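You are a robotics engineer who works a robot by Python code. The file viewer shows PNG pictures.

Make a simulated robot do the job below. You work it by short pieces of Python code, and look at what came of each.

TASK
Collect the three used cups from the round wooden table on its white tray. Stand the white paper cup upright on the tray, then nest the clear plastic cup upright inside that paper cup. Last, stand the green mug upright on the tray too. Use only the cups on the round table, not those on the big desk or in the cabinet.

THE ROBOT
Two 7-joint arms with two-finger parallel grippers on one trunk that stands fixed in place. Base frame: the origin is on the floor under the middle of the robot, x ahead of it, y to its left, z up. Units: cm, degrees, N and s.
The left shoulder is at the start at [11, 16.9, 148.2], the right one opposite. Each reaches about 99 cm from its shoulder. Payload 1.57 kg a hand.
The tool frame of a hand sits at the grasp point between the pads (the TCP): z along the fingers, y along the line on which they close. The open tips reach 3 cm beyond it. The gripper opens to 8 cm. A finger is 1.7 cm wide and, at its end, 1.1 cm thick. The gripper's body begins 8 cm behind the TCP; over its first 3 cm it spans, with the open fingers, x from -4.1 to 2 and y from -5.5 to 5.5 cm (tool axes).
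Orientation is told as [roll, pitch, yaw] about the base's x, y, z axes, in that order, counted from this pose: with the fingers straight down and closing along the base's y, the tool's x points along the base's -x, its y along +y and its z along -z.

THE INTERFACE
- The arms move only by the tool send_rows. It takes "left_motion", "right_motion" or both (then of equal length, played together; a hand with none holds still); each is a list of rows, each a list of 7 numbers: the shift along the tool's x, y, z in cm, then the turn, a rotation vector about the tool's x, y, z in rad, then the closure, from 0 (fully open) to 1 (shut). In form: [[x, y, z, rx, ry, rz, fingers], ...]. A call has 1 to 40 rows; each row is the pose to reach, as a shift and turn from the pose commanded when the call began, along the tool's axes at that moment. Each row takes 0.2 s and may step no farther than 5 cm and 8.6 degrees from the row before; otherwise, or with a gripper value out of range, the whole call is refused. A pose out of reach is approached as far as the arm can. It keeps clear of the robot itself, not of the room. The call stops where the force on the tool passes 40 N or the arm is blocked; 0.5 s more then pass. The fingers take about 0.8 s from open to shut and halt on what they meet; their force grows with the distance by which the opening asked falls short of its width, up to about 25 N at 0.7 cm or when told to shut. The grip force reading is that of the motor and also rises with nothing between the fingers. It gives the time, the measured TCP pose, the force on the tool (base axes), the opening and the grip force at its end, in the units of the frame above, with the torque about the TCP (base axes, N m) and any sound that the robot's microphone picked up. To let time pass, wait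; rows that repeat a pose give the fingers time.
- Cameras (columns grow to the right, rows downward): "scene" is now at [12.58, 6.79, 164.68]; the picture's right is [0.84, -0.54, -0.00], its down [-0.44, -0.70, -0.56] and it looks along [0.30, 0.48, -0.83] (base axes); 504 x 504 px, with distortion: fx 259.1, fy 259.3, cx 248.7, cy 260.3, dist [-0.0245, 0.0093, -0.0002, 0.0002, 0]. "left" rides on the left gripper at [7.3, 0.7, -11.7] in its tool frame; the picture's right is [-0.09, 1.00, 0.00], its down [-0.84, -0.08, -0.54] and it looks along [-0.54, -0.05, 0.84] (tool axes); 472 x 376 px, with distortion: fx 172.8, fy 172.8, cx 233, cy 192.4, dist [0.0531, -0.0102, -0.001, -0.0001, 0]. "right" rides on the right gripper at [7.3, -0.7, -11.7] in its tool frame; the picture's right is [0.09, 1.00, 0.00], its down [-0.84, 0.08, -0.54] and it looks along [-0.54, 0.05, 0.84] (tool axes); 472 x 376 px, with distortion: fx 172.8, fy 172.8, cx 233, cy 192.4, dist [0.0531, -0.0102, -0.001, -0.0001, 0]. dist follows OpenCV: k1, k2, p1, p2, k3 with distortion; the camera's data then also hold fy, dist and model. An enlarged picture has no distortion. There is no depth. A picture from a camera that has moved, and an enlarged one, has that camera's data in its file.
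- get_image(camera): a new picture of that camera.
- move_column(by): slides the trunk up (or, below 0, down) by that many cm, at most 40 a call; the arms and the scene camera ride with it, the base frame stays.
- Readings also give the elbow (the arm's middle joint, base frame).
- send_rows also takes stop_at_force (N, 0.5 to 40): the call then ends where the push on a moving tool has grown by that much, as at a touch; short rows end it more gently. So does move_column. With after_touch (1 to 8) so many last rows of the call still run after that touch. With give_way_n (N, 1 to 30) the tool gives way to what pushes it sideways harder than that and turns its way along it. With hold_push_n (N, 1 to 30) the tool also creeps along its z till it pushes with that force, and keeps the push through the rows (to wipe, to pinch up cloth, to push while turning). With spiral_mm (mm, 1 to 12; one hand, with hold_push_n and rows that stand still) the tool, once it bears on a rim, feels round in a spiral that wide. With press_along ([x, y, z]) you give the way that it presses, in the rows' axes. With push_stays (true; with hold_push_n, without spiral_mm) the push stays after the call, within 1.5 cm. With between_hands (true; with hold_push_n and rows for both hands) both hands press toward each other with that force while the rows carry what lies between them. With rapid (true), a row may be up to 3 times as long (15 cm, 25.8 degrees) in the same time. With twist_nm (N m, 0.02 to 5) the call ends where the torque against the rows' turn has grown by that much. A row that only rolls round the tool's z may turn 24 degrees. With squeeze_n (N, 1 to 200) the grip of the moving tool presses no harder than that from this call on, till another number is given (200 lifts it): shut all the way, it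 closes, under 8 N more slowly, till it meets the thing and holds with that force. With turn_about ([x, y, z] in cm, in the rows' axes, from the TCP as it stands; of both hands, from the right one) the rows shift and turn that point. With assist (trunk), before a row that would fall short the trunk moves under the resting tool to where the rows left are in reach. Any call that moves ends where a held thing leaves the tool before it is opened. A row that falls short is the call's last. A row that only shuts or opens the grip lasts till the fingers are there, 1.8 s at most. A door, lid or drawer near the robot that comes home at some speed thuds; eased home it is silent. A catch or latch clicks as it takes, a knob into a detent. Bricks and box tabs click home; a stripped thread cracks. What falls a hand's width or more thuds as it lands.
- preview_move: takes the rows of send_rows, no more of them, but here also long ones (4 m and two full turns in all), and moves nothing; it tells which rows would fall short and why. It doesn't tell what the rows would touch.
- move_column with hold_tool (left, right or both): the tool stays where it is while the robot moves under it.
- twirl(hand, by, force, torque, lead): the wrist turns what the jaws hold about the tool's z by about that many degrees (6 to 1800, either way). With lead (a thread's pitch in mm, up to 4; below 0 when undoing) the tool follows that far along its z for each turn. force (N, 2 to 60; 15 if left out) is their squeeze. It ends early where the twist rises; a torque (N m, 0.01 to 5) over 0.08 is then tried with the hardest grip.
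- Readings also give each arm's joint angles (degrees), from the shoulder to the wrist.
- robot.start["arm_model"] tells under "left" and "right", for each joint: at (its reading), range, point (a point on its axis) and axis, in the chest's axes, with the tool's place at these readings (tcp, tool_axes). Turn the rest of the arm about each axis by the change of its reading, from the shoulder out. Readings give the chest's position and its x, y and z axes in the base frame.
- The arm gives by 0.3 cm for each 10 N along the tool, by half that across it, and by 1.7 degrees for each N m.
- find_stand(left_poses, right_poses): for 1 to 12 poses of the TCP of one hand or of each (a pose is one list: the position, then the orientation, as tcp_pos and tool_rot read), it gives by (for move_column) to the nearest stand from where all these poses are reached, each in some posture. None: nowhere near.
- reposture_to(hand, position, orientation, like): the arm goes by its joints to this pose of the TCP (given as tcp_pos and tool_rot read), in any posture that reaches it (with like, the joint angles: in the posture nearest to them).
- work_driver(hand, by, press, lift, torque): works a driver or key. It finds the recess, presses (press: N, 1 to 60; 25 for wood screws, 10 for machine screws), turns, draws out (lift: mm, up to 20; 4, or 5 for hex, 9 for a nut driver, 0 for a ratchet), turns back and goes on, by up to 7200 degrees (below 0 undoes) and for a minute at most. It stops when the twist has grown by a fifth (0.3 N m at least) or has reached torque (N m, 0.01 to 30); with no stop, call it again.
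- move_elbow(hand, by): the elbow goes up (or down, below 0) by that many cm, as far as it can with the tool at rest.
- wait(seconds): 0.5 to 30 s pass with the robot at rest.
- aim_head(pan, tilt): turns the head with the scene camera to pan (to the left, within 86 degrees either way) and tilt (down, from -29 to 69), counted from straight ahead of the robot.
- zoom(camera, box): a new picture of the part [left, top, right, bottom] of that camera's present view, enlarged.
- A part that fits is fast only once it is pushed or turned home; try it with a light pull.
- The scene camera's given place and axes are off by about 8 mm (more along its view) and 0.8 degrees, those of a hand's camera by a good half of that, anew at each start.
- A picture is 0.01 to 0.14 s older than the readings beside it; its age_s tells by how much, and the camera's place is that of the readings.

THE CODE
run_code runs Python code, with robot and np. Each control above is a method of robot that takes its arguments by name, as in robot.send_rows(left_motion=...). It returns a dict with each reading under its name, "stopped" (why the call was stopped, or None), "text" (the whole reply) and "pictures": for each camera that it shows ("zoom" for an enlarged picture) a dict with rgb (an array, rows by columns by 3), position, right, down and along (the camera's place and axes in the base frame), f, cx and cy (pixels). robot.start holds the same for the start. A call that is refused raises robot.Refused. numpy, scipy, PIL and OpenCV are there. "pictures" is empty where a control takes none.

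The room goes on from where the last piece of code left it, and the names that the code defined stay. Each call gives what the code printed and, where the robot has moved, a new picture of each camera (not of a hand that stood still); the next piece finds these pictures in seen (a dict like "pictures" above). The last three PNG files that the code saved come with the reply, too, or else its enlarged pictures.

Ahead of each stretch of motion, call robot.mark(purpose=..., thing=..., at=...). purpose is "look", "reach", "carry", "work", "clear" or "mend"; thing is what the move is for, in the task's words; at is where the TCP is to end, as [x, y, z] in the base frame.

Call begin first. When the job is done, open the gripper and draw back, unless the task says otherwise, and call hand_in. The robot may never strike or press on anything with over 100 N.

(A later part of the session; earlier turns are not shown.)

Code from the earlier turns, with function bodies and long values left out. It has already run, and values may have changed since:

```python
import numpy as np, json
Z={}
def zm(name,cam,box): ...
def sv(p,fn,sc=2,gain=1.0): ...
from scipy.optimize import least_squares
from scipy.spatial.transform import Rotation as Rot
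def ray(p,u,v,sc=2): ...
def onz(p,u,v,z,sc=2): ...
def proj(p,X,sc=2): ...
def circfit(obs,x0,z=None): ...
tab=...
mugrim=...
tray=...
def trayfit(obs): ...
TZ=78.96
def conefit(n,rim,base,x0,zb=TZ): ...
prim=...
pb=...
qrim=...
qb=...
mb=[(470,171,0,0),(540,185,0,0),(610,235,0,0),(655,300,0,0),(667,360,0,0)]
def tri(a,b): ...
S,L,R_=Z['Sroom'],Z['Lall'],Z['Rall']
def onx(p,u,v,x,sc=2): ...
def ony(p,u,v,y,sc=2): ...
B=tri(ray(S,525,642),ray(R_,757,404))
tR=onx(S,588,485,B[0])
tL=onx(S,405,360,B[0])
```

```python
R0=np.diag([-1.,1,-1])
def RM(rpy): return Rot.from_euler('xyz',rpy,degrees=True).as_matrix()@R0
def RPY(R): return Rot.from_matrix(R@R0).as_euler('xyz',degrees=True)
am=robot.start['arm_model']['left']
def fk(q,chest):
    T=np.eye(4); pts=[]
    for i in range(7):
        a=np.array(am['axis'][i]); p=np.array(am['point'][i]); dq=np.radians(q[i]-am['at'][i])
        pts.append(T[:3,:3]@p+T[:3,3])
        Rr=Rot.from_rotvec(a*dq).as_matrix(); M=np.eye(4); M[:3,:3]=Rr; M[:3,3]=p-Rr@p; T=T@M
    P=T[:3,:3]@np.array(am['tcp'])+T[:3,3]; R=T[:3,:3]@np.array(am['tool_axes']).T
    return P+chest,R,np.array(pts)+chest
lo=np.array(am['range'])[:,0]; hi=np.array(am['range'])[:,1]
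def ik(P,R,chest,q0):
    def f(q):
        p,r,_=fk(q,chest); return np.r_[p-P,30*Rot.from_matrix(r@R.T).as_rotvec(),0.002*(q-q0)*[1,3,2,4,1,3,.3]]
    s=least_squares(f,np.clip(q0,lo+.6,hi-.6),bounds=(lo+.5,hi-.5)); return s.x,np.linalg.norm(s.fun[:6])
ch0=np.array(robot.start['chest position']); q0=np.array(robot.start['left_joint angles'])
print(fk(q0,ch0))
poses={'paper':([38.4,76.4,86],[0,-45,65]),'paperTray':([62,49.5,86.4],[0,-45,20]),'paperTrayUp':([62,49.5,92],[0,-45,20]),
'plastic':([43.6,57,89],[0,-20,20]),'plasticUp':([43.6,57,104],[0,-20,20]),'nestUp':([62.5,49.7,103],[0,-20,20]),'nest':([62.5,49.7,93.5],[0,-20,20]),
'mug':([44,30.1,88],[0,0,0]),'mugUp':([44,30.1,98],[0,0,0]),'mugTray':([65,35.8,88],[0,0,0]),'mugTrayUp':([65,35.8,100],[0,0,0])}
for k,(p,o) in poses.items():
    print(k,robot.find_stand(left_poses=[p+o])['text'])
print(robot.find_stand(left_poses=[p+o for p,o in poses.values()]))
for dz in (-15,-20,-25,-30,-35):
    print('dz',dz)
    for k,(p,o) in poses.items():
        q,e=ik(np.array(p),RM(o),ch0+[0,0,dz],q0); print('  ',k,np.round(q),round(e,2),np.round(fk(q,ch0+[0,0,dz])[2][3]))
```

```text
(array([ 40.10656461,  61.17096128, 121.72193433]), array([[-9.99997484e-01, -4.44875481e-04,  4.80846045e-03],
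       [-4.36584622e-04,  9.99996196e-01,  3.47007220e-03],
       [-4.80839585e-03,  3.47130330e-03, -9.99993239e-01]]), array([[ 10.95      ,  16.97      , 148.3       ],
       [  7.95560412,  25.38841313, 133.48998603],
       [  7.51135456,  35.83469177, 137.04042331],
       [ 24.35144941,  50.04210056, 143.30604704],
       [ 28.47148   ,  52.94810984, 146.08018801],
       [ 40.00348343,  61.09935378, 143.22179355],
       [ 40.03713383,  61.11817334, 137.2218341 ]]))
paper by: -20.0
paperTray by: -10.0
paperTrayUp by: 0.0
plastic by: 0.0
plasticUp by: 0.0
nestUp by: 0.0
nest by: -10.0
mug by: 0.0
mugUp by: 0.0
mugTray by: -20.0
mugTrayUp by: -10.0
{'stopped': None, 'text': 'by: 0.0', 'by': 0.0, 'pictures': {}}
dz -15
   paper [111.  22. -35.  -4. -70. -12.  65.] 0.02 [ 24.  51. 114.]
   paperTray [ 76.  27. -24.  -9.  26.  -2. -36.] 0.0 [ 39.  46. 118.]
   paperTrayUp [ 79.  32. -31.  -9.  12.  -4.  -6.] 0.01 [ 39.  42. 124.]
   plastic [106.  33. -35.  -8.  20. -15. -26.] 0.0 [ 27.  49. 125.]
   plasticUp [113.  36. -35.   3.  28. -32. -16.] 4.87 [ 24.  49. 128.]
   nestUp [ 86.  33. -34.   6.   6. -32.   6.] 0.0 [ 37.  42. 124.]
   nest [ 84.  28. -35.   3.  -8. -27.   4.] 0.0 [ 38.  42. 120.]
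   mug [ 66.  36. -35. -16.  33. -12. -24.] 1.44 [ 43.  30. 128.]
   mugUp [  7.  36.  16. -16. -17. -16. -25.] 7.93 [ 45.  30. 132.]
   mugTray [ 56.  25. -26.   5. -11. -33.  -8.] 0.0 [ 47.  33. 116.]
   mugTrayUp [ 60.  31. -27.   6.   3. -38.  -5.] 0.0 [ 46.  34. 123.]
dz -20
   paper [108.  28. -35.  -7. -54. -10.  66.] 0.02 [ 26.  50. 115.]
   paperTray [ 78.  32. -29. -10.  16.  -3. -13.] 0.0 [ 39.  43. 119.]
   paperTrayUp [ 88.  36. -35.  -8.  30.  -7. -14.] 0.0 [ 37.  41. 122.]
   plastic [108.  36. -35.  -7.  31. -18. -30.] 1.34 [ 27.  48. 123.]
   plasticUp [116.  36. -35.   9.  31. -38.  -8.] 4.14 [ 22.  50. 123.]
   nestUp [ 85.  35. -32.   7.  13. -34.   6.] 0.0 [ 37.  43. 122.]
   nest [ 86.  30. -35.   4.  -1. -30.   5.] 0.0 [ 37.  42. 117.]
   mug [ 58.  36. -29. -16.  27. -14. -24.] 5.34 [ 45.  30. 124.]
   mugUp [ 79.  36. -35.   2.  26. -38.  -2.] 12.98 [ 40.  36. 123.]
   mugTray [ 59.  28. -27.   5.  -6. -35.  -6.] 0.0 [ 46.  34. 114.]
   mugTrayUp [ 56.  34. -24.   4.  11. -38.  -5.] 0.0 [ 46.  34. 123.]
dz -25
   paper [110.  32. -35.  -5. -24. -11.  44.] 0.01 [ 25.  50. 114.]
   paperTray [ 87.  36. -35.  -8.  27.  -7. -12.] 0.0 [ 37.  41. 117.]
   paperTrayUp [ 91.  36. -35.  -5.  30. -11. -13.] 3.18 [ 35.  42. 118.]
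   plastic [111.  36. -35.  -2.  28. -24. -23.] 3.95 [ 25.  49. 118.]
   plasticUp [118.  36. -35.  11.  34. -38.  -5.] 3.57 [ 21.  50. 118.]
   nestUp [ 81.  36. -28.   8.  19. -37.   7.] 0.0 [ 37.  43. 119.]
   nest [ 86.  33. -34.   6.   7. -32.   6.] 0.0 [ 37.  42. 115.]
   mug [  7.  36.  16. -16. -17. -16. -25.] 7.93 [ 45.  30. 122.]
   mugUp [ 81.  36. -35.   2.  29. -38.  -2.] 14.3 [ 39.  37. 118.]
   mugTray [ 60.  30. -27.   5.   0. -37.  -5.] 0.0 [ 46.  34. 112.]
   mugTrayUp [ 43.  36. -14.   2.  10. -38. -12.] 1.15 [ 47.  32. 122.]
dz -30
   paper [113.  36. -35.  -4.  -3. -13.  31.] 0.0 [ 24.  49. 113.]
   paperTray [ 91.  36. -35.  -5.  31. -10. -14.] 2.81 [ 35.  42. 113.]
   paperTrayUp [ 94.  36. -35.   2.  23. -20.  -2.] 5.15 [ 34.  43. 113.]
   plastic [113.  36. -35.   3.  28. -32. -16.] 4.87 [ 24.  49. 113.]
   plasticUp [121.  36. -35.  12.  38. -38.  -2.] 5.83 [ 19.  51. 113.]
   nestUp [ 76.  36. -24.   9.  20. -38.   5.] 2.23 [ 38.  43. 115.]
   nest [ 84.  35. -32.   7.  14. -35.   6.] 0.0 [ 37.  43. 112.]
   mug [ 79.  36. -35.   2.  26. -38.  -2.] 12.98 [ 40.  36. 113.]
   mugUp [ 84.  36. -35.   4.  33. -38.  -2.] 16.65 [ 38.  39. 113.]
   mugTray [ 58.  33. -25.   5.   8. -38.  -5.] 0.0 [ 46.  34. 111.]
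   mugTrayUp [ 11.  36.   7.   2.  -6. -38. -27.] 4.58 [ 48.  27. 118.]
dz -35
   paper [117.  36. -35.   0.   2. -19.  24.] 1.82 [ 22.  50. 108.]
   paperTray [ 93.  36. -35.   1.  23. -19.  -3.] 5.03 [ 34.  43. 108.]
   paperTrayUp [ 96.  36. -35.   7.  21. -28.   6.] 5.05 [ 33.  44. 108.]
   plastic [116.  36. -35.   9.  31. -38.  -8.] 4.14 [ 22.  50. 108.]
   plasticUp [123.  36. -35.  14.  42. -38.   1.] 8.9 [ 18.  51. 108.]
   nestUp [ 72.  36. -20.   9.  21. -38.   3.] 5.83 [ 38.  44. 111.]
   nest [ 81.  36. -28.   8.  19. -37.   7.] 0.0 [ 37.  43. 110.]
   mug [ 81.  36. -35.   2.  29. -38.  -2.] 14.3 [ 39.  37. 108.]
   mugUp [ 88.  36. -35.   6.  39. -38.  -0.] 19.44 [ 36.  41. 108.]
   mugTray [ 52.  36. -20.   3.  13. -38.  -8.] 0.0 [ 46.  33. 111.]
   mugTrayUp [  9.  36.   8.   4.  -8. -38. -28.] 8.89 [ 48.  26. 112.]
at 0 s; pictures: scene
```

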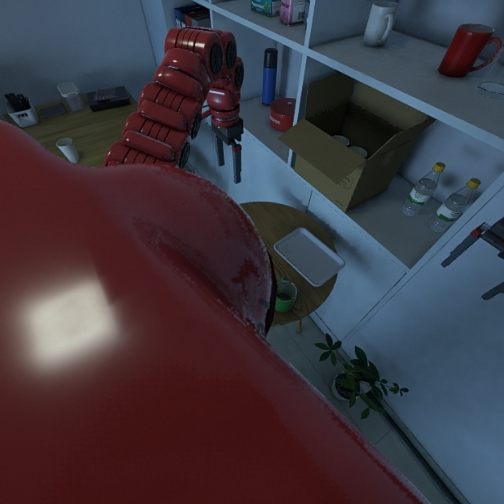

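```python
poses={'prePaper':([35.6,70.5,93],[0,-45,65]),'paper':([38.4,76.4,86],[0,-45,65]),'paperUp':([38.4,76.4,96],[0,-45,65]),'mid':([53,67,98],[0,-45,45]),'paperTrayUp':([62,49.5,92],[0,-45,25]),'paperTray':([62,49.5,86.4],[0,-45,25]),
'back':([53,46,98],[0,-40,25]),'plasticUp':([41,55,98],[0,-20,25]),
'plastic':([43.6,57,89],[0,-20,25]),'plasticUp2':([46,56,102],[0,-20,25]),'nestUp':([62.5,49.7,103],[0,-20,25]),'nest':([62.5,49.7,93.5],[0,-20,25]),'nestUp2':([60,48,101],[0,-15,25]),
'mugUp':([45.6,30.5,96],[0,0,25]),'mug':([45.6,30.5,88],[0,0,25]),'mugUp2':([47,31,94],[0,0,25]),'mugTrayUp':([66,35.8,93],[0,0,25]),'mugTray':([66,35.8,88],[0,0,25])}
for dz in (0,-4,-8,-12):
    print('dz',dz); q=q0.copy()
    for k,(p,o) in poses.items():
        q,e=ik(np.array(p),RM(o),ch0+[0,0,dz],q); print('  ',k,np.round(q),round(e,2),np.round(fk(q,ch0+[0,0,dz])[2][3]))
print('plant',tri(ray(robot.start['pictures']['scene'],331,349,1),ray(R_,511,189)))
```

```text
dz 0
   prePaper [ 121.   15.  -35.  -15. -136.  -17.  121.] 0.01 [ 19.  50. 123.]
   paper [  83.   15.  -11.   -7. -160.   -9.  150.] 0.01 [ 26.  50. 114.]
   paperUp [ 100.   22.  -25.  -15. -146.  -13.  149.] 0.0 [ 26.  53. 127.]
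   mid [  90.   23.  -28.  -16. -147.  -12.  146.] 0.0 [ 33.  49. 128.]
   paperTrayUp [  82.   18.  -30.  -16. -153.  -15.  135.] 0.0 [ 37.  42. 123.]
   paperTray [  76.   15.  -23.  -13. -162.  -14.  134.] 0.0 [ 37.  41. 117.]
   back [  90.   19.  -35.  -16. -137.  -12.  126.] 7.78 [ 36.  43. 127.]
   plasticUp [ 91.  29. -35. -16. -58.  -2.  61.] 0.15 [ 35.  45. 136.]
   plastic [ 82.  23. -24. -13. -77.  -4.  62.] 0.0 [ 36.  48. 127.]
   plasticUp2 [ 87.  30. -35. -16. -70.  -1.  79.] 2.13 [ 37.  42. 137.]
   nestUp [  23.   30.    5.  -16. -134.    1.  126.] 0.01 [ 49.  34. 136.]
   nest [  28.   24.    1.  -13. -132.    1.  128.] 0.0 [ 49.  34. 127.]
   nestUp2 [  15.   29.   11.  -16. -141.    3.  130.] 0.0 [ 49.  33. 135.]
   mugUp [ -36.   22.   33.  -16. -121.    9.  120.] 0.0 [ 44.  15. 129.]
   mug [ -27.   17.   23.  -14. -103.    9.  116.] 0.0 [ 45.  15. 120.]
   mugUp2 [ -34.   20.   30.  -15. -118.   10.  124.] 0.0 [ 45.  15. 125.]
   mugTrayUp [   6.   21.    9.   -6. -163.   13.  169.] 1.89 [ 49.  25. 122.]
   mugTray [  11.   20.    6.   -7. -163.   10.  170.] 2.98 [ 49.  26. 119.]
dz -4
   prePaper [ 115.   20.  -35.  -16. -134.  -16.  137.] 1.59 [ 22.  51. 124.]
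   paper [  96.   18.  -21.  -10. -145.  -11.  136.] 0.0 [ 26.  52. 116.]
   paperUp [ 104.   24.  -30.  -15. -134.  -12.  143.] 0.0 [ 26.  52. 126.]
   mid [  94.   25.  -33.  -15. -136.  -11.  141.] 0.0 [ 33.  47. 127.]
   paperTrayUp [  87.   19.  -35.  -16. -142.  -14.  130.] 0.0 [ 37.  42. 122.]
   paperTray [  84.   16.  -29.  -14. -151.  -14.  126.] 0.0 [ 36.  42. 117.]
   back [ 73.  31. -27. -16.  12.   5.  -6.] 0.01 [ 41.  42. 134.]
   plasticUp [ 90.  31. -35. -16. -44.  -1.  51.] 2.71 [ 36.  44. 134.]
   plastic [ 81.  26. -25. -15. -70.  -3.  61.] 0.0 [ 37.  47. 127.]
   plasticUp2 [ 86.  32. -35. -16. -65.  -0.  76.] 4.37 [ 37.  42. 135.]
   nestUp [  72.   31.  -28.  -16. -161.    2.  171.] 1.32 [ 42.  40. 134.]
   nest [  44.   27.  -11.  -16. -131.   -2.  133.] 0.0 [ 48.  37. 128.]
   nestUp2 [   9.   30.   18.  -16. -158.    4.  139.] 0.0 [ 47.  33. 133.]
   mugUp [ -36.   23.   35.  -16. -132.    9.  126.] 2.29 [ 44.  16. 127.]
   mug [ -31.   20.   28.  -15. -109.    9.  116.] 0.0 [ 45.  15. 120.]
   mugUp2 [ -38.   22.   35.  -16. -131.   10.  128.] 0.0 [ 43.  15. 126.]
   mugTrayUp [   2.   21.   12.   -5. -163.   16.  169.] 1.47 [ 49.  25. 119.]
   mugTray [   7.   21.    9.   -6. -163.   12.  169.] 2.06 [ 49.  25. 117.]
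dz -8
   prePaper [108.  26. -35.  -9. -66.  -9.  78.] 4.54 [ 26.  50. 125.]
   paper [104.  18. -29.  -3. -84. -10.  68.] 0.0 [ 26.  50. 115.]
   paperUp [108.  26. -35.  -7. -71. -10.  79.] 0.0 [ 26.  50. 125.]
   mid [ 92.  28. -35.  -9. -71.  -7.  82.] 0.0 [ 35.  45. 127.]
   paperTrayUp [ 81.  24. -35.  -6. -54.  -8.  50.] 2.77 [ 39.  40. 123.]
   paperTray [  89.   16.  -35.  -14. -137.  -14.  115.] 0.0 [ 36.  41. 116.]
   back [ 77.  35. -35. -16.   5.   3.  17.] 0.01 [ 41.  36. 133.]
   plasticUp [ 88.  32. -35. -16. -36.  -1.  46.] 5.5 [ 36.  43. 131.]
   plastic [ 80.  28. -27. -16. -68.  -1.  65.] 0.0 [ 38.  46. 127.]
   plasticUp2 [  93.   34.  -35.  -16. -124.    6.  132.] 4.84 [ 34.  44. 133.]
   nestUp [  73.   34.  -31.  -16. -155.    4.  171.] 0.02 [ 42.  38. 133.]
   nest [  58.   28.  -17.  -16. -163.    0.  163.] 2.37 [ 45.  41. 126.]
   nestUp2 [  77.   33.  -34.  -16. -153.    5.  171.] 0.82 [ 40.  38. 132.]
   mugUp [  74.   31.  -35.  -16. -153.   12.  171.] 13.32 [ 42.  36. 129.]
   mug [  82.   26.  -35.  -16. -163.    9.  171.] 14.55 [ 39.  40. 125.]
   mugUp2 [  76.   29.  -35.  -16. -155.   11.  171.] 12.49 [ 41.  37. 128.]
   mugTrayUp [  15.   29.    4.  -16. -163.    6.  166.] 2.98 [ 52.  28. 127.]
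   mugTray [   3.   21.   12.   -5. -163.   15.  169.] 1.53 [ 49.  25. 115.]
dz -12
   prePaper [108.  32. -35. -10. -35.  -7.  58.] 3.84 [ 26.  50. 127.]
   paper [110.  19. -34.  -3. -76. -12.  63.] 0.0 [ 25.  51. 114.]
   paperUp [109.  30. -35.  -6. -41. -10.  57.] 0.0 [ 26.  50. 125.]
   mid [ 98.  31. -35.  -4. -19. -11.  32.] 0.0 [ 32.  47. 126.]
   paperTrayUp [ 79.  29. -35.  -8. -34.  -6.  43.] 2.27 [ 40.  39. 124.]
   paperTray [ 83.  21. -35.  -6. -63.  -9.  52.] 2.67 [ 39.  40. 117.]
   back [ 89.  36. -35. -13.  58.  -4. -42.] 3.97 [ 36.  41. 131.]
   plasticUp [ 84.  36. -16. -16.  41. -10. -61.] 2.63 [ 30.  51. 135.]
   plastic [ 79.  32. -13. -14.  30.  -8. -54.] 0.0 [ 31.  53. 128.]
   plasticUp2 [ 52.  36.   7. -13.  14. -14. -50.] 3.86 [ 33.  49. 136.]
   nestUp [ 38.  36.  -0.  -8.   5. -19. -14.] 0.0 [ 44.  38. 136.]
   nest [ 38.  32.  -0.  -7.   6. -16. -16.] 0.0 [ 46.  40. 129.]
   nestUp2 [ 38.  36.  -0.  -9.   4. -19. -14.] 0.0 [ 44.  38. 136.]
   mugUp [  0.  36.  22. -16. -21. -14.  -1.] 3.1 [ 44.  30. 134.]
   mug [ -2.  33.  25. -16. -13. -11. -11.] 0.0 [ 45.  30. 129.]
   mugUp2 [ -0.  36.  22. -16. -21. -14.  -1.] 0.77 [ 44.  30. 134.]
   mugTrayUp [ 17.  30.   4.  -1.   0. -29.   1.] 0.0 [ 51.  29. 125.]
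   mugTray [ 19.  27.   2.   1.   1. -28.   1.] 0.0 [ 51.  29. 120.]
plant [63.16754446 14.81894218 40.9540029 ]
at 0 s; pictures: none, as the robot has not moved
```

```python
cur={'P':np.array(robot.start['left_tcp_pos']),'R':RM(robot.start['left_tool_rot'])}
def rowof(P,R,g,P0=None,Rc=None):
    P0=cur['P'] if P0 is None else P0; Rc=cur['R'] if Rc is None else Rc
    return [float(x) for x in np.r_[Rc.T@(np.array(P)-P0),Rot.from_matrix(Rc.T@R).as_rotvec(),g]]
def prev(seq):
    r=robot.preview_move(left_motion=[rowof(p,RM(o),0) for p,o in seq]); print({k:v for k,v in r.items() if k!='pictures'})
prev(list(poses.values())[:2])
prev(list(poses.values()))
for tilt in (45,55,65):
  for az in (45,65,85):
    print(tilt,az,robot.find_stand(left_poses=[[38.4,76.4,86,0,-tilt,az]])['by'],robot.find_stand(left_poses=[[62,49.5,86.4,0,-tilt,az-40]])['by'])
```

```text
{'stopped': None, 'text': 'left hand would fall short: row 1, 2 (row 1: joint 3, 6 at its end (1 is at the shoulder); short by 27.5 cm and 71.0 degrees; another posture of the arm reaches the last pose; with assist the robot looks for a place from which the rows are in reach)', 'left hand would fall short': 'row 1, 2 (row 1: joint 3, 6 at its end (1 is at the shoulder); short by 27.5 cm and 71.0 degrees; another posture of the arm reaches the last pose; with assist the robot looks for a place from which the rows are in reach)'}
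{'stopped': None, 'text': 'left hand would fall short: row 1, 2, 3, 4, 5, 6, 7, 8, 9, 10, 11 (row 1: joint 3, 6 at its end (1 is at the shoulder); short by 27.5 cm and 71.0 degrees; the last pose is in reach with the trunk moved by -5.0 cm; with assist the robot looks for a place from which the rows are in reach)', 'left hand would fall short': 'row 1, 2, 3, 4, 5, 6, 7, 8, 9, 10, 11 (row 1: joint 3, 6 at its end (1 is at the shoulder); short by 27.5 cm and 71.0 degrees; the last pose is in reach with the trunk moved by -5.0 cm; with assist the robot looks for a place from which the rows are in reach)'}
45 45 -20.0 -10.0
45 65 -20.0 -10.0
45 85 -20.0 -10.0
55 45 -20.0 -10.0
55 65 -20.0 -10.0
55 85 -20.0 -10.0
65 45 -20.0 -10.0
65 65 -20.0 -10.0
65 85 -20.0 -10.0
at 0 s; pictures: scene
```

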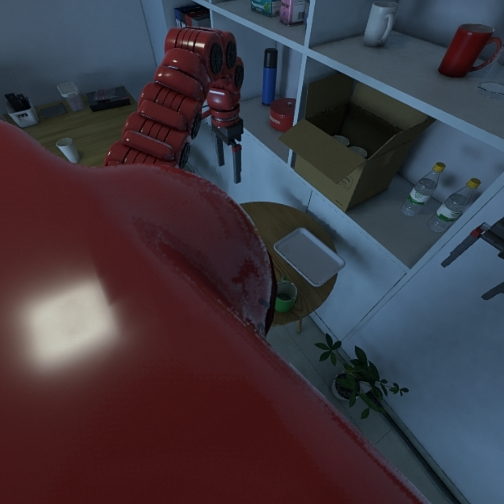

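```python
def rx(a): c,s=np.cos(a),np.sin(a); return np.array([[1,0,0],[0,c,-s],[0,s,c]])
def ry(a): c,s=np.cos(a),np.sin(a); return np.array([[c,0,s],[0,1,0],[-s,0,c]])
def rz(a): c,s=np.cos(a),np.sin(a); return np.array([[c,-s,0],[s,c,0],[0,0,1]])
DN=np.array([0,0,-1.])
def chain(q,par,side=1):
    x0,y0,z0,l2,b,l3,c,l4,d5,d6,l6,e=par; q=np.radians(q)
    p=np.array([x0,side*y0,z0]); R=rz(side*q[0]); key=[p.copy()]; allp=[p.copy()]; ax=[np.array([0,0,side*1.])]
    def seg(R,p,rot,n,l,last):
        for i in range(n):
            R=R@rot
            if i==n-1: key.append(p.copy())
            p=p+R@DN*(l if i<n-1 else last); allp.append(p.copy())
        return R,p
    ax.append(R@[0,-1,0]); R,p=seg(R,p,ry(-q[1]),3,l2,b)
    ax.append(R@[side,0,0]); R,p=seg(R,p,rx(side*q[2]),2,l3,c)
    ax.append(R@[0,-1,0]); R,p=seg(R,p,ry(-q[3]),4,l4,d5)
    key.append(p.copy()); ax.append(R@[0,0,side]); R=R@rz(side*q[4]); p=p+R@DN*d6; allp.append(p.copy())
    ax.append(R@[0,-1,0]); R,p=seg(R,p,ry(-q[5]),3,l6,e)
    ax.append(R@[0,0,side]); R=R@rz(side*q[6])
    return p,R@R0,np.array(key),np.array(ax),np.array(allp)
AM=robot.start['arm_model']
def f(par):
    r=[]
    for nm,sd in(('left',1),('right',-1)):
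        p,R,key,ax,_=chain(AM[nm]['at'],par,sd); off=np.array([0,-0.24,0])
        r+=list((key[1:6]+off-np.array(AM[nm]['point'])[1:6]).ravel())+list(p+off-AM[nm]['tcp'])
    r.append(0.3*(par[7]-5.76)); return r
sol=least_squares(f,[10.6,16.94,0,5.76,6,5.76,6,5.76,5.7,5.45,5.76,21.5]); PAR=sol.x; print(np.round(PAR,2),np.abs(sol.fun).max())
for nm,sd in(('left',1),('right',-1)):
    p,R,key,ax,_=chain(AM[nm]['at'],PAR,sd); print(np.round(ax,3)); print(np.round([np.array(a)/np.linalg.norm(a) for a in AM[nm]['axis']],3)); print(np.round(R.T,3))
```

```text
[10.63 16.94  0.13  5.76  5.76  5.78  5.39  5.88  5.76  5.54  5.73 21.5 ] 0.05016399835161778
[[ 0.     0.     1.   ]
 [ 0.941  0.338  0.   ]
 [ 0.113 -0.313  0.943]
 [ 0.677 -0.671 -0.304]
 [-0.717 -0.507 -0.479]
 [ 0.577 -0.817  0.001]
 [-0.002 -0.     1.   ]]
[[-0.003 -0.002  1.   ]
 [ 0.941  0.338  0.003]
 [ 0.11  -0.315  0.943]
 [ 0.678 -0.67  -0.303]
 [-0.715 -0.506 -0.482]
 [ 0.577 -0.817  0.001]
 [-0.004 -0.002  1.   ]]
[[-1.    -0.001 -0.002]
 [-0.001  1.     0.   ]
 [ 0.002  0.    -1.   ]]
[[ 0.     0.    -1.   ]
 [-0.239 -0.971  0.   ]
 [ 0.363 -0.089 -0.927]
 [ 0.482 -0.834  0.269]
 [ 0.743  0.551  0.379]
 [ 0.596 -0.803  0.   ]
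 [ 0.001  0.    -1.   ]]
[[ 0.003  0.002 -1.   ]
 [-0.239 -0.971 -0.002]
 [ 0.366 -0.088 -0.927]
 [ 0.481 -0.835  0.269]
 [ 0.742  0.551  0.382]
 [ 0.596 -0.803  0.   ]
 [ 0.004  0.002 -1.   ]]
[[-1.    -0.    -0.001]
 [-0.     1.     0.   ]
 [ 0.001  0.    -1.   ]]
at 0 s; pictures: none, as the robot has not moved
```

```python
PAR=np.array([10.63,16.94,0.1,5.76,5.76,5.76,5.76,5.76,5.76,5.5,5.76,21.5])
BASE=np.array([0.56,0.1,139.15])
def FK(q,dz=0,side=1):
    p,R,key,ax,al=chain(q,PAR,side); o=BASE+[0,0,dz]; return p+o,R,al+o
print(FK(q0)[0],FK(np.array(robot.start['right_joint angles']),0,-1)[0])
mid=(lo+hi)/2; half=(hi-lo)/2
def IK(P,R,dz,qs,side=1,wc=0.0,m=0.5):
    def f(q):
        p,r,_=FK(q,dz,side)
        return np.r_[p-P,30*Rot.from_matrix(r@R.T).as_rotvec(),0.002*(q-qs)*[1,3,2,4,1,3,.5],wc*((q-mid)/half)**3]
    s=least_squares(f,np.clip(qs,lo+m+.1,hi-m-.1),bounds=(lo+m,hi-m),max_nfev=60); return s.x,np.linalg.norm(s.fun[:6])
for dz in (-10,-15,-20,-25,-30):
    print('dz',dz); q=q0.copy()
    for k,(p,o) in poses.items():
        if k in('paperTrayUp','plasticUp','nestUp2','mugUp2'): continue
        q,e=IK(np.array(p),RM(o),dz,q0,wc=0.2); print('  ',k,np.round(q),round(e,2))
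```

```text
[ 40.33532241  61.241924   121.06472377] [ 64.06090296   5.03331371 120.98900888]
dz -10
   prePaper [ 77.   7. -21.  27. -30. -29. -23.] 0.0
   paper [ 87.  11. -18.  18. -23. -21. -12.] 0.0
   paperUp [ 83.  12. -20.  22. -27. -27. -14.] 0.0
   mid [ 71.  13. -22.  22. -26. -29. -20.] 0.0
   paperTray [ 76.  36. -35. -16.  -3.   4.  27.] 3.41
   back [ 39.   8. -27.  35. -46. -37. -48.] 0.01
   plastic [ 74.   9. -27.  26. -42. -38. -52.] 0.0
   plasticUp2 [ 70.  13. -35.  26. -63. -38. -51.] 3.86
   nestUp [ 70.  21. -31.  16. -30. -38.  -9.] 0.01
   nest [ 83.  36. -35.  -7.  17. -18.   7.] 0.83
   mugUp [ 73.  36. -35.  -4.  23. -32.  19.] 12.73
   mug [ 66.  36. -35. -12.  27. -21.  12.] 10.52
   mugTrayUp [ 55.  29. -24.   2.  -2. -32.  18.] 0.0
   mugTray [ 51.  27. -22.   1.  -5. -30.  17.] 0.0
dz -15
   prePaper [ 76.   9. -23.  29. -36. -31. -25.] 0.0
   paper [ 85.  11. -19.  20. -25. -24. -13.] 0.0
   paperUp [ 83.  14. -21.  23. -30. -30. -14.] 0.0
   mid [ 71.  14. -23.  23. -29. -31. -20.] 0.0
   paperTray [ 52.   8. -22.  25. -23. -28. -31.] 0.0
   back [ 37.  11. -29.  35. -58. -38. -51.] 0.01
   plastic [ 78.  11. -35.  25. -56. -38. -55.] 0.01
   plasticUp2 [105.  28. -35.  10.   0. -38. -10.] 5.92
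   nestUp [ 84.  27. -35.  10. -12. -36.   5.] 0.01
   nest [ 66.  19. -29.  16. -32. -36. -12.] 0.01
   mugUp [ 77.  35. -35.   2.  21. -38.  23.] 12.85
   mug [ 70.  36. -35.  -7.  24. -28.  16.] 12.18
   mugTrayUp [ 56.  31. -25.   2.   2. -34.  19.] 0.0
   mugTray [ 55.  29. -24.   2.  -2. -32.  18.] 0.0
dz -20
   prePaper [ 75.  11. -24.  29. -42. -34. -27.] 0.0
   paper [ 83.  12. -20.  22. -27. -27. -14.] 0.0
   paperUp [ 83.  16. -23.  23. -33. -32. -14.] 0.0
   mid [ 72.  17. -25.  23. -31. -33. -19.] 0.0
   paperTray [ 50.   9. -23.  27. -28. -31. -31.] 0.0
   back [ 39.  15. -34.  34. -72. -38. -55.] 0.01
   plastic [ 74.  12. -35.  26. -61. -38. -55.] 2.69
   plasticUp2 [109.  33. -35.  10.  15. -38.  -4.] 4.89
   nestUp [ 83.  31. -33.  10.   1. -37.   9.] 0.01
   nest [ 71.  21. -31.  15. -29. -38.  -8.] 0.01
   mugUp [ 79.  36. -35.   2.  27. -38.  24.] 12.79
   mug [ 76.  32. -35.   2.  11. -38.  23.] 12.98
   mugTrayUp [ 56.  33. -25.   3.   7. -36.  20.] 0.0
   mugTray [ 56.  31. -25.   2.   2. -34.  19.] 0.0
dz -25
   prePaper [ 75.  14. -26.  30. -48. -36. -28.] 0.0
   paper [ 83.  14. -21.  23. -30. -30. -14.] 0.0
   paperUp [ 85.  18. -24.  23. -35. -34. -13.] 0.0
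   mid [ 74.  19. -26.  23. -32. -35. -16.] 0.0
   paperTray [ 49.  11. -25.  28. -33. -33. -31.] 0.0
   back [ 37.  17. -35.  34. -80. -38. -55.] 1.52
   plastic [106.  25. -35.  11.  -9. -38. -18.] 6.66
   plasticUp2 [113.  36. -35.  10.  28. -38.   1.] 3.23
   nestUp [ 79.  34. -28.   9.  10. -38.  10.] 0.0
   nest [ 85.  28. -35.  10. -10. -36.   6.] 0.01
   mugUp [ 82.  36. -35.   4.  29. -38.  24.] 13.81
   mug [ 78.  36. -35.   2.  25. -38.  24.] 12.7
   mugTrayUp [ 53.  35. -22.   3.  11. -38.  20.] 0.0
   mugTray [ 56.  33. -25.   3.   7. -36.  20.] 0.0
dz -30
   prePaper [ 76.  17. -27.  29. -52. -38. -28.] 0.0
   paper [ 83.  16. -23.  23. -33. -32. -14.] 0.0
   paperUp [ 88.  21. -26.  22. -34. -36. -10.] 0.0
   mid [ 77.  22. -27.  22. -29. -37. -12.] 0.0
   paperTray [ 48.  14. -26.  28. -38. -35. -31.] 0.0
   back [ 97.  33. -35.  13.  15. -38.   9.] 10.43
   plastic [110.  30. -35.  10.  10. -38. -10.] 6.02
   plasticUp2 [115.  36. -35.  11.  30. -38.   2.] 2.87
   nestUp [ 75.  36. -25.   9.  17. -38.  10.] 0.99
   nest [ 83.  32. -33.  10.   2. -37.   9.] 0.01
   mugUp [ 85.  36. -35.   5.  33. -38.  25.] 15.53
   mug [ 80.  36. -35.   3.  28. -38.  24.] 13.08
   mugTrayUp [ 50.  36. -20.   3.  14. -38.  19.] 1.04
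   mugTray [ 53.  35. -22.   3.  11. -38.  20.] 0.0
at 0 s; pictures: none, as the robot has not moved
```

```python
rng=np.random.default_rng(0)
def margin(q): return np.min(np.minimum(q-lo,hi-q)*[1,3,2,4,1,3,1])
def best(P,o,dz,side=1,seeds=None):
    out=[]
    for qs in seeds:
        q,e=IK(np.array(P),RM(o),dz,np.array(qs,float),side,wc=1.0,m=0.1)
        q,e=IK(np.array(P),RM(o),dz,q,side,wc=0,m=0.1)
        out.append((e>0.1,-margin(q) if e<=0.1 else e,q,e))
    out.sort(key=lambda t:t[:2]); t=out[0]; return np.round(t[2]).astype(int).tolist(),round(t[3],1),round(margin(t[2]))
sL=[[70,10,-20,25,-30,-30,-20],[30,20,0,10,0,-30,0],[0,10,20,25,30,-30,20]]
import time; t0=time.time()
for dz in (-5,-12,-20):
  for tilt in (20,35,45):
    print('dz',dz,'tilt',tilt,'plastic',best([43.3,56.5,89],[0,-tilt,45],dz,1,sL),'up',best([48,54,102],[0,-tilt,40],dz,1,sL),'nest',best([62,49.2,93],[0,-tilt,30],dz,1,sL))
print(time.time()-t0)
for dz in (5,0,-5,-12,-20):
  for tilt in (0,20,40):
    print('dz',dz,'tilt',tilt,'L mug',best([45.6,30.5,88],[0,-tilt,25],dz,1,sL),'L tray',best([66,35.8,88],[0,-tilt,25],dz,1,sL))
sR=[[-30,20,-10,10,0,-30,0],[-10,30,-25,5,10,-30,30],[-50,15,0,15,0,-20,0]]
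for dz in (-5,-12,-20,-28):
  for tilt in (0,20,40):
    print('dz',dz,'tilt',tilt,'R mug',best([47,31.5,88],[0,-tilt,50],dz,-1,sR),'R tray',best([68,37.2,88],[0,-tilt,45],dz,-1,sR))
```

```text
dz -5 tilt 20 plastic ([36, 7, 24, 25, 47, -33, 17], np.float64(0.0), 17) up ([31, 13, 30, 26, 62, -39, 22], np.float64(0.0), 0) nest ([8, 15, 22, 17, 32, -32, 5], np.float64(0.0), 20)
dz -5 tilt 35 plastic ([43, 3, 21, 29, 37, -28, 18], np.float64(0.0), 29) up ([42, 9, 27, 32, 57, -34, 28], np.float64(0.0), 14) nest ([16, 10, 20, 23, 31, -29, 12], np.float64(0.0), 31)
dz -5 tilt 45 plastic ([46, 1, 19, 30, 29, -24, 18], np.float64(0.0), 29) up ([47, 6, 25, 34, 48, -31, 28], np.float64(0.0), 13) nest ([20, 7, 17, 25, 25, -25, 14], np.float64(0.0), 39)
dz -12 tilt 20 plastic ([39, 10, 27, 27, 56, -37, 21], np.float64(0.0), 7) up ([28, 15, 36, 26, 74, -39, 24], np.float64(1.7), 0) nest ([8, 17, 24, 18, 36, -36, 6], np.float64(0.0), 9)
dz -12 tilt 35 plastic ([48, 6, 25, 31, 49, -32, 24], np.float64(0.0), 21) up ([43, 13, 29, 32, 68, -37, 32], np.float64(0.0), 5) nest ([17, 12, 23, 24, 38, -32, 15], np.float64(0.0), 20)
dz -12 tilt 45 plastic ([51, 3, 22, 33, 39, -28, 23], np.float64(0.0), 16) up ([50, 11, 27, 35, 61, -34, 34], np.float64(0.0), 9) nest ([21, 9, 21, 27, 33, -29, 18], np.float64(0.0), 30)
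dz -20 tilt 20 plastic ([37, 13, 33, 27, 71, -39, 25], np.float64(0.0), 0) up ([35, 17, 36, 28, 83, -39, 27], np.float64(5.7), 0) nest ([2, 20, 29, 18, 37, -39, 3], np.float64(0.0), 0)
dz -20 tilt 35 plastic ([51, 10, 28, 33, 63, -35, 31], np.float64(0.0), 11) up ([38, 18, 35, 30, 81, -39, 33], np.float64(0.0), 0) nest ([17, 15, 25, 25, 45, -36, 17], np.float64(0.0), 9)
dz -20 tilt 45 plastic ([57, 7, 26, 35, 54, -32, 31], np.float64(0.0), 7) up ([50, 16, 29, 34, 74, -37, 38], np.float64(0.0), 7) nest ([22, 12, 24, 28, 42, -33, 21], np.float64(0.0), 19)
8.44185471534729
dz 5 tilt 0 L mug ([41, 2, -26, 25, -54, -34, -25], np.float64(0.0), 14) L tray ([19, 23, 0, 0, 0, -23, 6], np.float64(1.6), 42)
dz 5 tilt 20 L mug ([29, -3, -23, 31, -37, -29, -27], np.float64(0.0), 25) L tray ([38, 13, -14, 13, -23, -24, 5], np.float64(0.0), 44)
dz 5 tilt 40 L mug ([27, -8, -16, 31, -15, -20, -23], np.float64(0.0), 23) L tray ([25, 7, -6, 18, -15, -18, 5], np.float64(0.0), 60)
dz 0 tilt 0 L mug ([35, 3, -29, 28, -63, -37, -29], np.float64(0.0), 6) L tray ([17, 25, 1, 1, 1, -25, 5], np.float64(0.0), 37)
dz 0 tilt 20 L mug ([22, -1, -25, 34, -46, -32, -30], np.float64(0.0), 13) L tray ([41, 12, -18, 16, -30, -27, 1], np.float64(0.0), 35)
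dz 0 tilt 40 L mug ([18, -7, -17, 35, -20, -24, -20], np.float64(0.0), 9) L tray ([30, 6, -13, 21, -23, -21, -3], np.float64(0.0), 47)
dz -5 tilt 0 L mug ([31, 5, -31, 29, -73, -39, -34], np.float64(0.0), 0) L tray ([44, 26, -16, 0, -6, -27, 15], np.float64(0.0), 33)
dz -5 tilt 20 L mug ([15, 1, -28, 36, -57, -35, -35], np.float64(0.0), 3) L tray ([41, 12, -21, 18, -34, -31, -3], np.float64(0.0), 25)
dz -5 tilt 40 L mug ([14, -7, -9, 37, -16, -28, -6], np.float64(1.3), 0) L tray ([31, 6, -16, 24, -28, -24, -8], np.float64(0.0), 40)
dz -12 tilt 0 L mug ([17, 8, 36, 31, 90, -39, 47], np.float64(1.7), 0) L tray ([53, 28, -23, 1, -4, -30, 18], np.float64(0.0), 26)
dz -12 tilt 20 L mug ([13, 6, -36, 37, -84, -34, -46], np.float64(1.5), 0) L tray ([40, 13, -24, 20, -40, -35, -6], np.float64(0.0), 13)
dz -12 tilt 40 L mug ([8, 0, -36, 37, -60, -25, -38], np.float64(6.0), 0) L tray ([29, 8, -20, 26, -36, -28, -13], np.float64(0.0), 32)
dz -20 tilt 0 L mug ([13, 12, -36, 35, -107, -39, -48], np.float64(5.1), 0) L tray ([56, 31, -25, 2, 2, -34, 19], np.float64(0.0), 16)
dz -20 tilt 20 L mug ([11, 13, -36, 37, -102, -37, -51], np.float64(2.0), 0) L tray ([41, 16, -26, 21, -45, -38, -7], np.float64(0.0), 2)
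dz -20 tilt 40 L mug ([6, 9, -36, 37, -87, -31, -40], np.float64(8.5), 0) L tray ([27, 10, -24, 28, -46, -32, -18], np.float64(0.0), 20)
dz -5 tilt 0 R mug ([-53, 26, 0, 1, 0, -27, 3], np.float64(0.4), 32) R tray ([-44, 27, 0, 0, 0, -22, -1], np.float64(14.4), 29)
dz -5 tilt 20 R mug ([-30, 14, -20, 15, -29, -29, -1], np.float64(0.0), 29) R tray ([-43, 26, 0, 0, 1, -16, -2], np.float64(8.7), 32)
dz -5 tilt 40 R mug ([-40, 8, -15, 22, -24, -24, -8], np.float64(0.0), 42) R tray ([-43, 25, 0, -1, 2, -9, -3], np.float64(4.3), 37)
dz -12 tilt 0 R mug ([-34, 29, -13, 1, -1, -30, 10], np.float64(0.0), 24) R tray ([-44, 29, 0, 0, 0, -24, -1], np.float64(13.2), 23)
dz -12 tilt 20 R mug ([-29, 15, -23, 18, -34, -33, -4], np.float64(0.0), 17) R tray ([-43, 28, 0, 0, 1, -19, -2], np.float64(7.2), 26)
dz -12 tilt 40 R mug ([-40, 9, -19, 24, -32, -28, -13], np.float64(0.0), 33) R tray ([-43, 27, 0, -1, 2, -12, -3], np.float64(2.2), 30)
dz -20 tilt 0 R mug ([-28, 31, -17, 1, 2, -33, 13], np.float64(0.0), 17) R tray ([-44, 32, 0, 0, 0, -27, -1], np.float64(12.6), 16)
dz -20 tilt 20 R mug ([-28, 18, -25, 19, -37, -37, -4], np.float64(0.0), 5) R tray ([-43, 31, 0, 0, 1, -22, -2], np.float64(6.3), 18)
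dz -20 tilt 40 R mug ([-41, 11, -23, 26, -40, -32, -17], np.float64(0.0), 21) R tray ([-43, 30, 0, -1, 2, -15, -3], np.float64(0.7), 22)
dz -28 tilt 0 R mug ([-31, 34, -15, 2, 7, -36, 12], np.float64(0.0), 8) R tray ([-44, 34, 0, 0, 0, -29, -1], np.float64(12.7), 9)
dz -28 tilt 20 R mug ([-15, 22, -33, 15, -34, -39, 4], np.float64(0.0), 0) R tray ([-43, 33, 0, 0, 1, -24, -2], np.float64(6.2), 11)
dz -28 tilt 40 R mug ([-41, 15, -26, 27, -48, -36, -19], np.float64(0.0), 10) R tray ([-43, 32, 0, -1, 1, -18, -2], np.float64(0.2), 14)
at 0 s; pictures: none, as the robot has not moved
```

```python
def hv(az): return np.array([np.cos(np.radians(az)),np.sin(np.radians(az)),0])
def zt(o): return RM(o)[:,2]
PC=np.array([38.86,77.36,TZ]); oP=[0,-45,62]
gP=PC+[0,0,5.0]-1.5*zt(oP); preP=gP-10*zt(oP)
TP=np.array([63.6,49.9,79.3]); oT=[0,-45,10]
gT=TP+[0,0,5.0]-1.5*zt(oT)
print(gP,preP,gT)
oQ=[0,-40,40]; gQ=np.array([44.27,57.32,87.5])-2*zt(oQ); oN=[0,-40,25]; gN=np.array([63.6,49.9,92.2])-2*zt(oN)
oM=[0,-15,25]; gM=np.array([44.03,33.85,87.8])+3.7*hv(-65); oM2=[0,-15,15]; gM2=np.array([65.2,39.6,88.1])+3.7*hv(-75)
path=[(preP,oP),(gP,oP),(gP+[0,0,7],oP),(gT+[0,0,7],oT),(gT,oT),(gT-10*zt(oT),oT),(gQ-8*zt(oQ),oQ),(gQ,oQ),(gQ+[3,0,13],oQ),(gN+[0,0,9],oN),(gN,oN),(gN+[-3,-1,6],oN),(gM+[0,0,8],oM),(gM,oM),(gM+[0,0,5],oM),(gM2+[0,0,5],oM2),(gM2,oM2),(gM2+[-2,0,10],oM2)]
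q=np.array([80,5,-18,22,-25,-25,-20.])
for p,o in path:
    q,e=IK(p,RM(o),0,q,wc=0.5); q,e=IK(p,RM(o),0,q); print(np.round(p,1),o,np.round(q),round(e,2),round(margin(q)))
for wp in ([],[([39,66,103],[0,-10,20])],[([39,67,100],[0,-5,30])],[([38,66,106],[0,-15,25])],[([40,68,98],[0,0,40])]):
    print(wp); prev(wp+path)
# finger tips in the camera
Rc=RM(robot.start['left_tool_rot']); Pc=np.array(robot.start['left_tcp_pos'])
for x in (0.85,-0.85):
    for y in (-3.99,3.99): print(x,y,proj(Z['Ltable'],Pc+Rc@[x,y,3]).round(1))
```

```text
[38.36205021 76.42349265 85.02066017] [35.04238496 70.18011035 92.09172798] [62.55545364 49.71581829 85.36066017]
[35.  70.2 92.1] [0, -45, 62] [ 79.   5. -12.  24. -10. -23. -19.] 0.0 48
[38.4 76.4 85. ] [0, -45, 62] [ 70.  12.  -2.  12.   2. -13.  -8.] 0.0 68
[38.4 76.4 92. ] [0, -45, 62] [ 62.  11.   4.  18.   9. -19.  -3.] 0.0 59
[62.6 49.7 92.4] [0, -45, 10] [ 36.   9.   6.  20.  32. -23. -29.] 0.0 49
[62.6 49.7 85.4] [0, -45, 10] [ 35.   9.   5.  16.  35. -18. -38.] 0.0 61
[55.6 48.5 92.4] [0, -45, 10] [ 34.   5.  16.  24.  49. -23. -20.] 0.0 40
[39.3 53.2 95.2] [0, -40, 40] [ 57.   0.  22.  33.  42. -27.  14.] 0.0 15
[43.3 56.5 89. ] [0, -40, 40] [ 43.   2.  18.  27.  33. -23.   7.] 0.0 37
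[ 46.3  56.5 102. ] [0, -40, 40] [ 46.   6.  23.  31.  46. -30.  19.] 0.0 25
[ 62.4  49.4 102.7] [0, -40, 25] [ 20.  10.  20.  25.  37. -29.   9.] 0.0 30
[62.4 49.4 93.7] [0, -40, 25] [ 19.   8.  16.  21.  29. -24.   3.] 0.0 39
[59.4 48.4 99.7] [0, -40, 25] [ 24.   7.  21.  26.  38. -28.  11.] 0.0 31
[45.6 30.5 95.8] [0, -15, 25] [ 26.   4.  30.  36.  69. -37.  48.] 0.0 4
[45.6 30.5 87.8] [0, -15, 25] [ 16.  -0.  27.  33.  50. -34.  40.] 0.0 16
[45.6 30.5 92.8] [0, -15, 25] [ 23.   2.  29.  35.  61. -36.  45.] 0.0 8
[66.2 36.  93.1] [0, -15, 15] [ -5.  14.  20.  16.  30. -32.   1.] 0.0 22
[66.2 36.  88.1] [0, -15, 15] [ -6.  14.  19.  13.  27. -28.  -2.] 0.0 33
[64.2 36.  98.1] [0, -15, 15] [ -4.  13.  24.  19.  40. -35.   7.] 0.0 11
[]
{'stopped': None, 'text': 'left hand would fall short: row 1, 2, 3, 4, 5, 6, 7, 8, 9, 10, 11, 12, 13, 14, 15, 16, 17, 18 (row 1: joint 3, 6 at its end (1 is at the shoulder); short by 28.3 cm and 69.0 degrees; another posture of the arm reaches the last pose; with assist the robot looks for a place from which the rows are in reach)', 'left hand would fall short': 'row 1, 2, 3, 4, 5, 6, 7, 8, 9, 10, 11, 12, 13, 14, 15, 16, 17, 18 (row 1: joint 3, 6 at its end (1 is at the shoulder); short by 28.3 cm and 69.0 degrees; another posture of the arm reaches the last pose; with assist the robot looks for a place from which the rows are in reach)'}
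[([39, 66, 103], [0, -10, 20])]
{'stopped': None, 'text': 'every row is in reach', 'every row is in reach': ''}
[([39, 67, 100], [0, -5, 30])]
{'stopped': None, 'text': 'left hand would fall short: row 2, 3, 5, 7, 8, 9, 10, 11, 12, 13, 14, 15, 16, 17, 18, 19 (row 2: joint 2, 3 at its end (1 is at the shoulder); short by 6.7 cm and 37.0 degrees; another posture of the arm reaches the last pose; with assist the robot looks for a place from which the rows are in reach)', 'left hand would fall short': 'row 2, 3, 5, 7, 8, 9, 10, 11, 12, 13, 14, 15, 16, 17, 18, 19 (row 2: joint 2, 3 at its end (1 is at the shoulder); short by 6.7 cm and 37.0 degrees; another posture of the arm reaches the last pose; with assist the robot looks for a place from which the rows are in reach)'}
[([38, 66, 106], [0, -15, 25])]
{'stopped': None, 'text': 'left hand would fall short: row 1, 2, 3, 4 (row 1: joint 3, 6 at its end (1 is at the shoulder); short by 10.7 cm and 20.0 degrees; another posture of the arm reaches the last pose; with assist the robot looks for a place from which the rows are in reach)', 'left hand would fall short': 'row 1, 2, 3, 4 (row 1: joint 3, 6 at its end (1 is at the shoulder); short by 10.7 cm and 20.0 degrees; another posture of the arm reaches the last pose; with assist the robot looks for a place from which the rows are in reach)'}
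[([40, 68, 98], [0, 0, 40])]
{'stopped': None, 'text': 'left hand would fall short: row 2, 3, 5, 7, 8, 9, 10, 11, 12, 13, 14, 15, 16, 17, 18, 19 (row 2: joint 2, 3 at its end (1 is at the shoulder); short by 3.8 cm and 24.0 degrees; another posture of the arm reaches the last pose; with assist the robot looks for a place from which the rows are in reach)', 'left hand would fall short': 'row 2, 3, 5, 7, 8, 9, 10, 11, 12, 13, 14, 15, 16, 17, 18, 19 (row 2: joint 2, 3 at its end (1 is at the shoulder); short by 3.8 cm and 24.0 degrees; another posture of the arm reaches the last pose; with assist the robot looks for a place from which the rows are in reach)'}
0.85 -3.99 [[348.5 550.3]]
0.85 3.99 [[647.4 524.4]]
-0.85 -3.99 [[362.1 604.9]]
-0.85 3.99 [[644.8 581.7]]
at 0 s; pictures: scene
```

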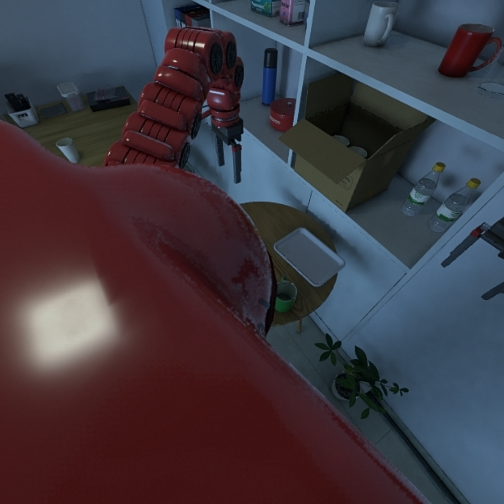

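```python
preP=gP-12*zt(oP)
for like in ([79,5,-12,24,-10,-23,-19],[88,8,-22,22,-25,-26,-20],[95,10,-28,20,-35,-28,-20]):
    qT,e=IK(preP,RM(oP),0,np.array(like,float)); print(np.round(qT,1),e)
    for t in np.linspace(0,1,9):
        p,R,al=FK(q0+(qT-q0)*t); print('  ',np.round(p,1),np.round(RPY(R)),'tip',np.round(p+3*R[:,2],1),'cam',np.round(p+R@[7.3,.7,-11.7],1),'elbow',np.round(al[8]))
```

```text
[ 77.8   4.6 -12.5  25.7 -11.1 -24.4 -20.5] 0.00015573777540987425
   [ 40.3  61.2 121.1] [ 0. -0.  0.] tip [ 40.3  61.2 118.1] cam [ 33.   61.9 132.7] elbow [ 25.  50. 143.]
   [ 45.6  63.5 121.4] [  1. -15.   3.] tip [ 46.3  63.7 118.5] cam [ 35.6  63.4 130.9] elbow [ 25.  51. 140.]
   [ 49.   66.3 121.1] [  1. -27.   9.] tip [ 50.3  66.5 118.4] cam [ 37.2  64.9 128.2] elbow [ 25.  52. 135.]
   [ 50.4  69.2 119.2] [ -2. -36.  19.] tip [ 52.1  69.7 116.8] cam [ 37.9  66.2 124.3] elbow [ 25.  51. 131.]
   [ 50.   71.8 115.6] [ -7. -42.  31.] tip [ 51.9  72.5 113.4] cam [ 37.6  66.7 119.2] elbow [ 26.  50. 125.]
   [ 47.9  73.3 110.4] [-11. -45.  44.] tip [ 49.8  74.4 108.3] cam [ 36.4  66.2 113.3] elbow [ 26.  48. 120.]
   [ 44.4  73.4 104.3] [-11. -45.  54.] tip [ 46.1  74.8 102.2] cam [ 34.3  64.4 107. ] elbow [ 25.  44. 114.]
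   [39.7 71.8 98.3] [ -7. -45.  60.] tip [41.1 73.5 96.2] cam [ 31.2  61.4 101.3] elbow [ 25.  40. 110.]
   [34.4 68.9 93.5] [ -0. -45.  62.] tip [35.4 70.8 91.4] cam [27.5 57.4 96.6] elbow [ 23.  35. 106.]
[ 86.1   3.9 -21.8  24.7 -22.6 -23.  -31.2] 0.0003061940968638646
   [ 40.3  61.2 121.1] [ 0. -0.  0.] tip [ 40.3  61.2 118.1] cam [ 33.   61.9 132.7] elbow [ 25.  50. 143.]
   [ 45.6  63.2 120.8] [  2. -14.   1.] tip [ 46.3  63.4 117.9] cam [ 35.7  63.2 130.5] elbow [ 25.  51. 139.]
   [ 49.2  65.6 120.4] [  3. -26.   5.] tip [ 50.5  65.8 117.7] cam [ 37.6  64.5 127.8] elbow [ 25.  51. 135.]
   [ 51.1  68.2 119.1] [  2. -36.  12.] tip [ 52.8  68.7 116.7] cam [ 38.5  65.6 124.2] elbow [ 26.  50. 131.]
   [ 51.   70.7 116.3] [ -1. -44.  23.] tip [ 53.   71.5 114.2] cam [ 38.4  66.3 119.8] elbow [ 26.  49. 126.]
   [ 49.2  72.6 111.9] [ -5. -48.  36.] tip [ 51.1  73.7 109.9] cam [ 37.3  66.  114.3] elbow [ 27.  47. 121.]
   [ 45.6  73.1 106.1] [ -7. -49.  48.] tip [ 47.4  74.5 104.2] cam [ 35.   64.6 108.3] elbow [ 27.  43. 116.]
   [40.6 72.  99.7] [ -6. -47.  57.] tip [42.1 73.6 97.7] cam [ 31.7  61.7 102.1] elbow [ 26.  39. 112.]
   [34.4 68.9 93.5] [ -0. -45.  62.] tip [35.4 70.8 91.4] cam [27.5 57.4 96.6] elbow [ 26.  34. 108.]
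[ 91.6   3.3 -27.   23.9 -29.1 -21.9 -36.9] 0.0005249164197537799
   [ 40.3  61.2 121.1] [ 0. -0.  0.] tip [ 40.3  61.2 118.1] cam [ 33.   61.9 132.7] elbow [ 25.  50. 143.]
   [ 45.5  63.1 120.3] [  3. -13.   0.] tip [ 46.2  63.2 117.4] cam [ 35.7  63.2 130.1] elbow [ 25.  51. 139.]
   [ 49.3  65.2 119.8] [  4. -25.   3.] tip [ 50.5  65.5 117.1] cam [ 37.7  64.4 127.3] elbow [ 25.  51. 135.]
   [ 51.3  67.7 118.7] [  4. -36.   9.] tip [ 53.   68.2 116.3] cam [ 38.7  65.4 123.9] elbow [ 26.  50. 131.]
   [ 51.4  70.2 116.4] [  2. -44.  19.] tip [ 53.3  71.  114.3] cam [ 38.7  66.  119.8] elbow [ 26.  48. 126.]
   [ 49.6  72.2 112.5] [ -1. -49.  31.] tip [ 51.6  73.3 110.6] cam [ 37.5  66.  114.7] elbow [ 27.  46. 121.]
   [ 46.   73.1 107. ] [ -4. -50.  45.] tip [ 47.8  74.5 105.1] cam [ 35.2  64.7 108.8] elbow [ 27.  43. 117.]
   [ 40.9  72.1 100.4] [ -4. -49.  55.] tip [42.3 73.8 98.4] cam [ 31.8  61.9 102.6] elbow [ 27.  39. 113.]
   [34.4 68.9 93.5] [ -0. -45.  62.] tip [35.4 70.8 91.4] cam [27.5 57.4 96.6] elbow [ 27.  34. 109.]
at 0 s; pictures: none, as the robot has not moved
```

```python
LOG=[]
def upd(r,show=True):
    cur['P']=np.array(r['left_tcp_pos']); cur['R']=RM(r['left_tool_rot']); cur['q']=np.array(r['left_joint angles']); cur['r']=r
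    if show: print({k:v for k,v in r.items() if k not in('pictures','text') and not k.startswith('right')})
robot.mark(purpose='reach',thing='white paper cup',at=[float(x) for x in gP])
r=robot.reposture_to(hand='left',position=[float(x) for x in preP],orientation=oP,like=[78,4.6,-12.5,25.7,-11,-24,-20])
upd(r); print(FK(cur['q'])[0])
```

```text
{'stopped': None, 't': 4.3, 'left_tcp_pos': [34.51, 68.85, 93.35], 'left_tool_rot': [0.0, -44.8, 61.9], 'left_wrist_force': [0.2, 0.6, -0.7], 'left_ft_torque': [0.0, 0.02, 0.04], 'left_grip_width': 7.98, 'left_finger_force': 0.1, 'left_joint angles': [78.6, 4.6, -13.1, 25.4, -11.6, -24.1, -21.2], 'left_elbow': [22.99, 34.68, 106.19], 'trunk travel left (down, up)': [-79.5, 9.5], 'chest position': [0.46, 0.2, 139.58], 'chest axes': [[1.0, 0.0, -0.0026], [0.0, 1.0, -0.0012], [0.0026, 0.0012, 1.0]], 'head pan, tilt': [57.6, 55.6]}
[34.47140298 68.90434734 93.09618638]
at 4 s; pictures: scene, left
```

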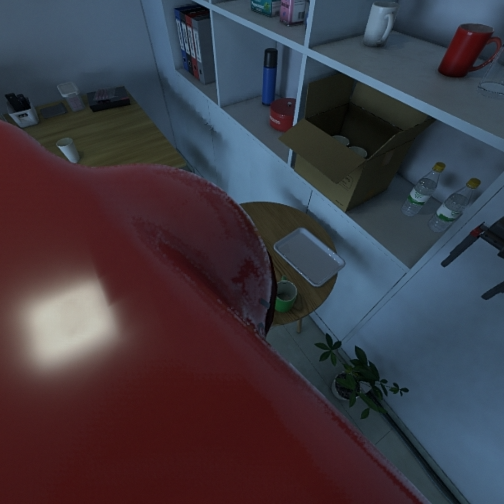

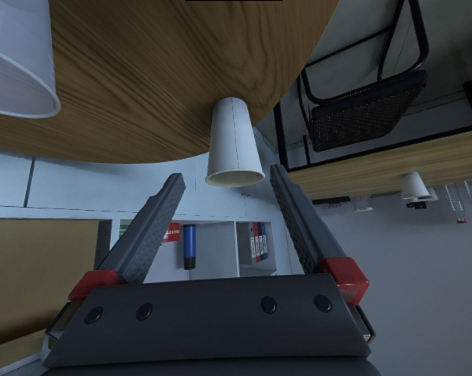

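```python
POSE={n:(np.array(robot.start['left_tcp_pos']),RM(robot.start['left_tool_rot'])) for n in Z if n.startswith('L')}
def zl(name,box):
    p=zm(name,'left',box); POSE[name]=(cur['P'].copy(),cur['R'].copy()); return p
sv(zl('L2paper',[160,85,300,197]),'a.png',2,1.4)
sv(zl('L2all',[0,0,345,275]),'b.png',2,1.5)
sv(zl('L2plastic',[0,0,160,127]),'c.png',2,1.4)
def cpts(c,r,z,n=72):
    t=np.linspace(0,2*np.pi,n); return np.c_[c[0]+r*np.cos(t),c[1]+r*np.sin(t),np.full(n,z)]
for c,r_,z in((PC,4.17,90.26),(PC,2.53,TZ)):
    uv=proj(Z['L2paper'],cpts(c,r_,z)); print(uv.min(0),uv.max(0))
```

```text
L2paper 587.3 245.9 359.2 (376, 472, 3)
L2all 246.2 314.4 260.3 (376, 472, 3)
L2plastic 536.5 683.9 566.5 (376, 472, 3)
[309.19691666 594.06011241] [727.94018142 709.86076153]
[368.56678055  87.68094436] [596.45517672 242.23184178]
at 4 s; pictures: a.png, b.png, c.png
```

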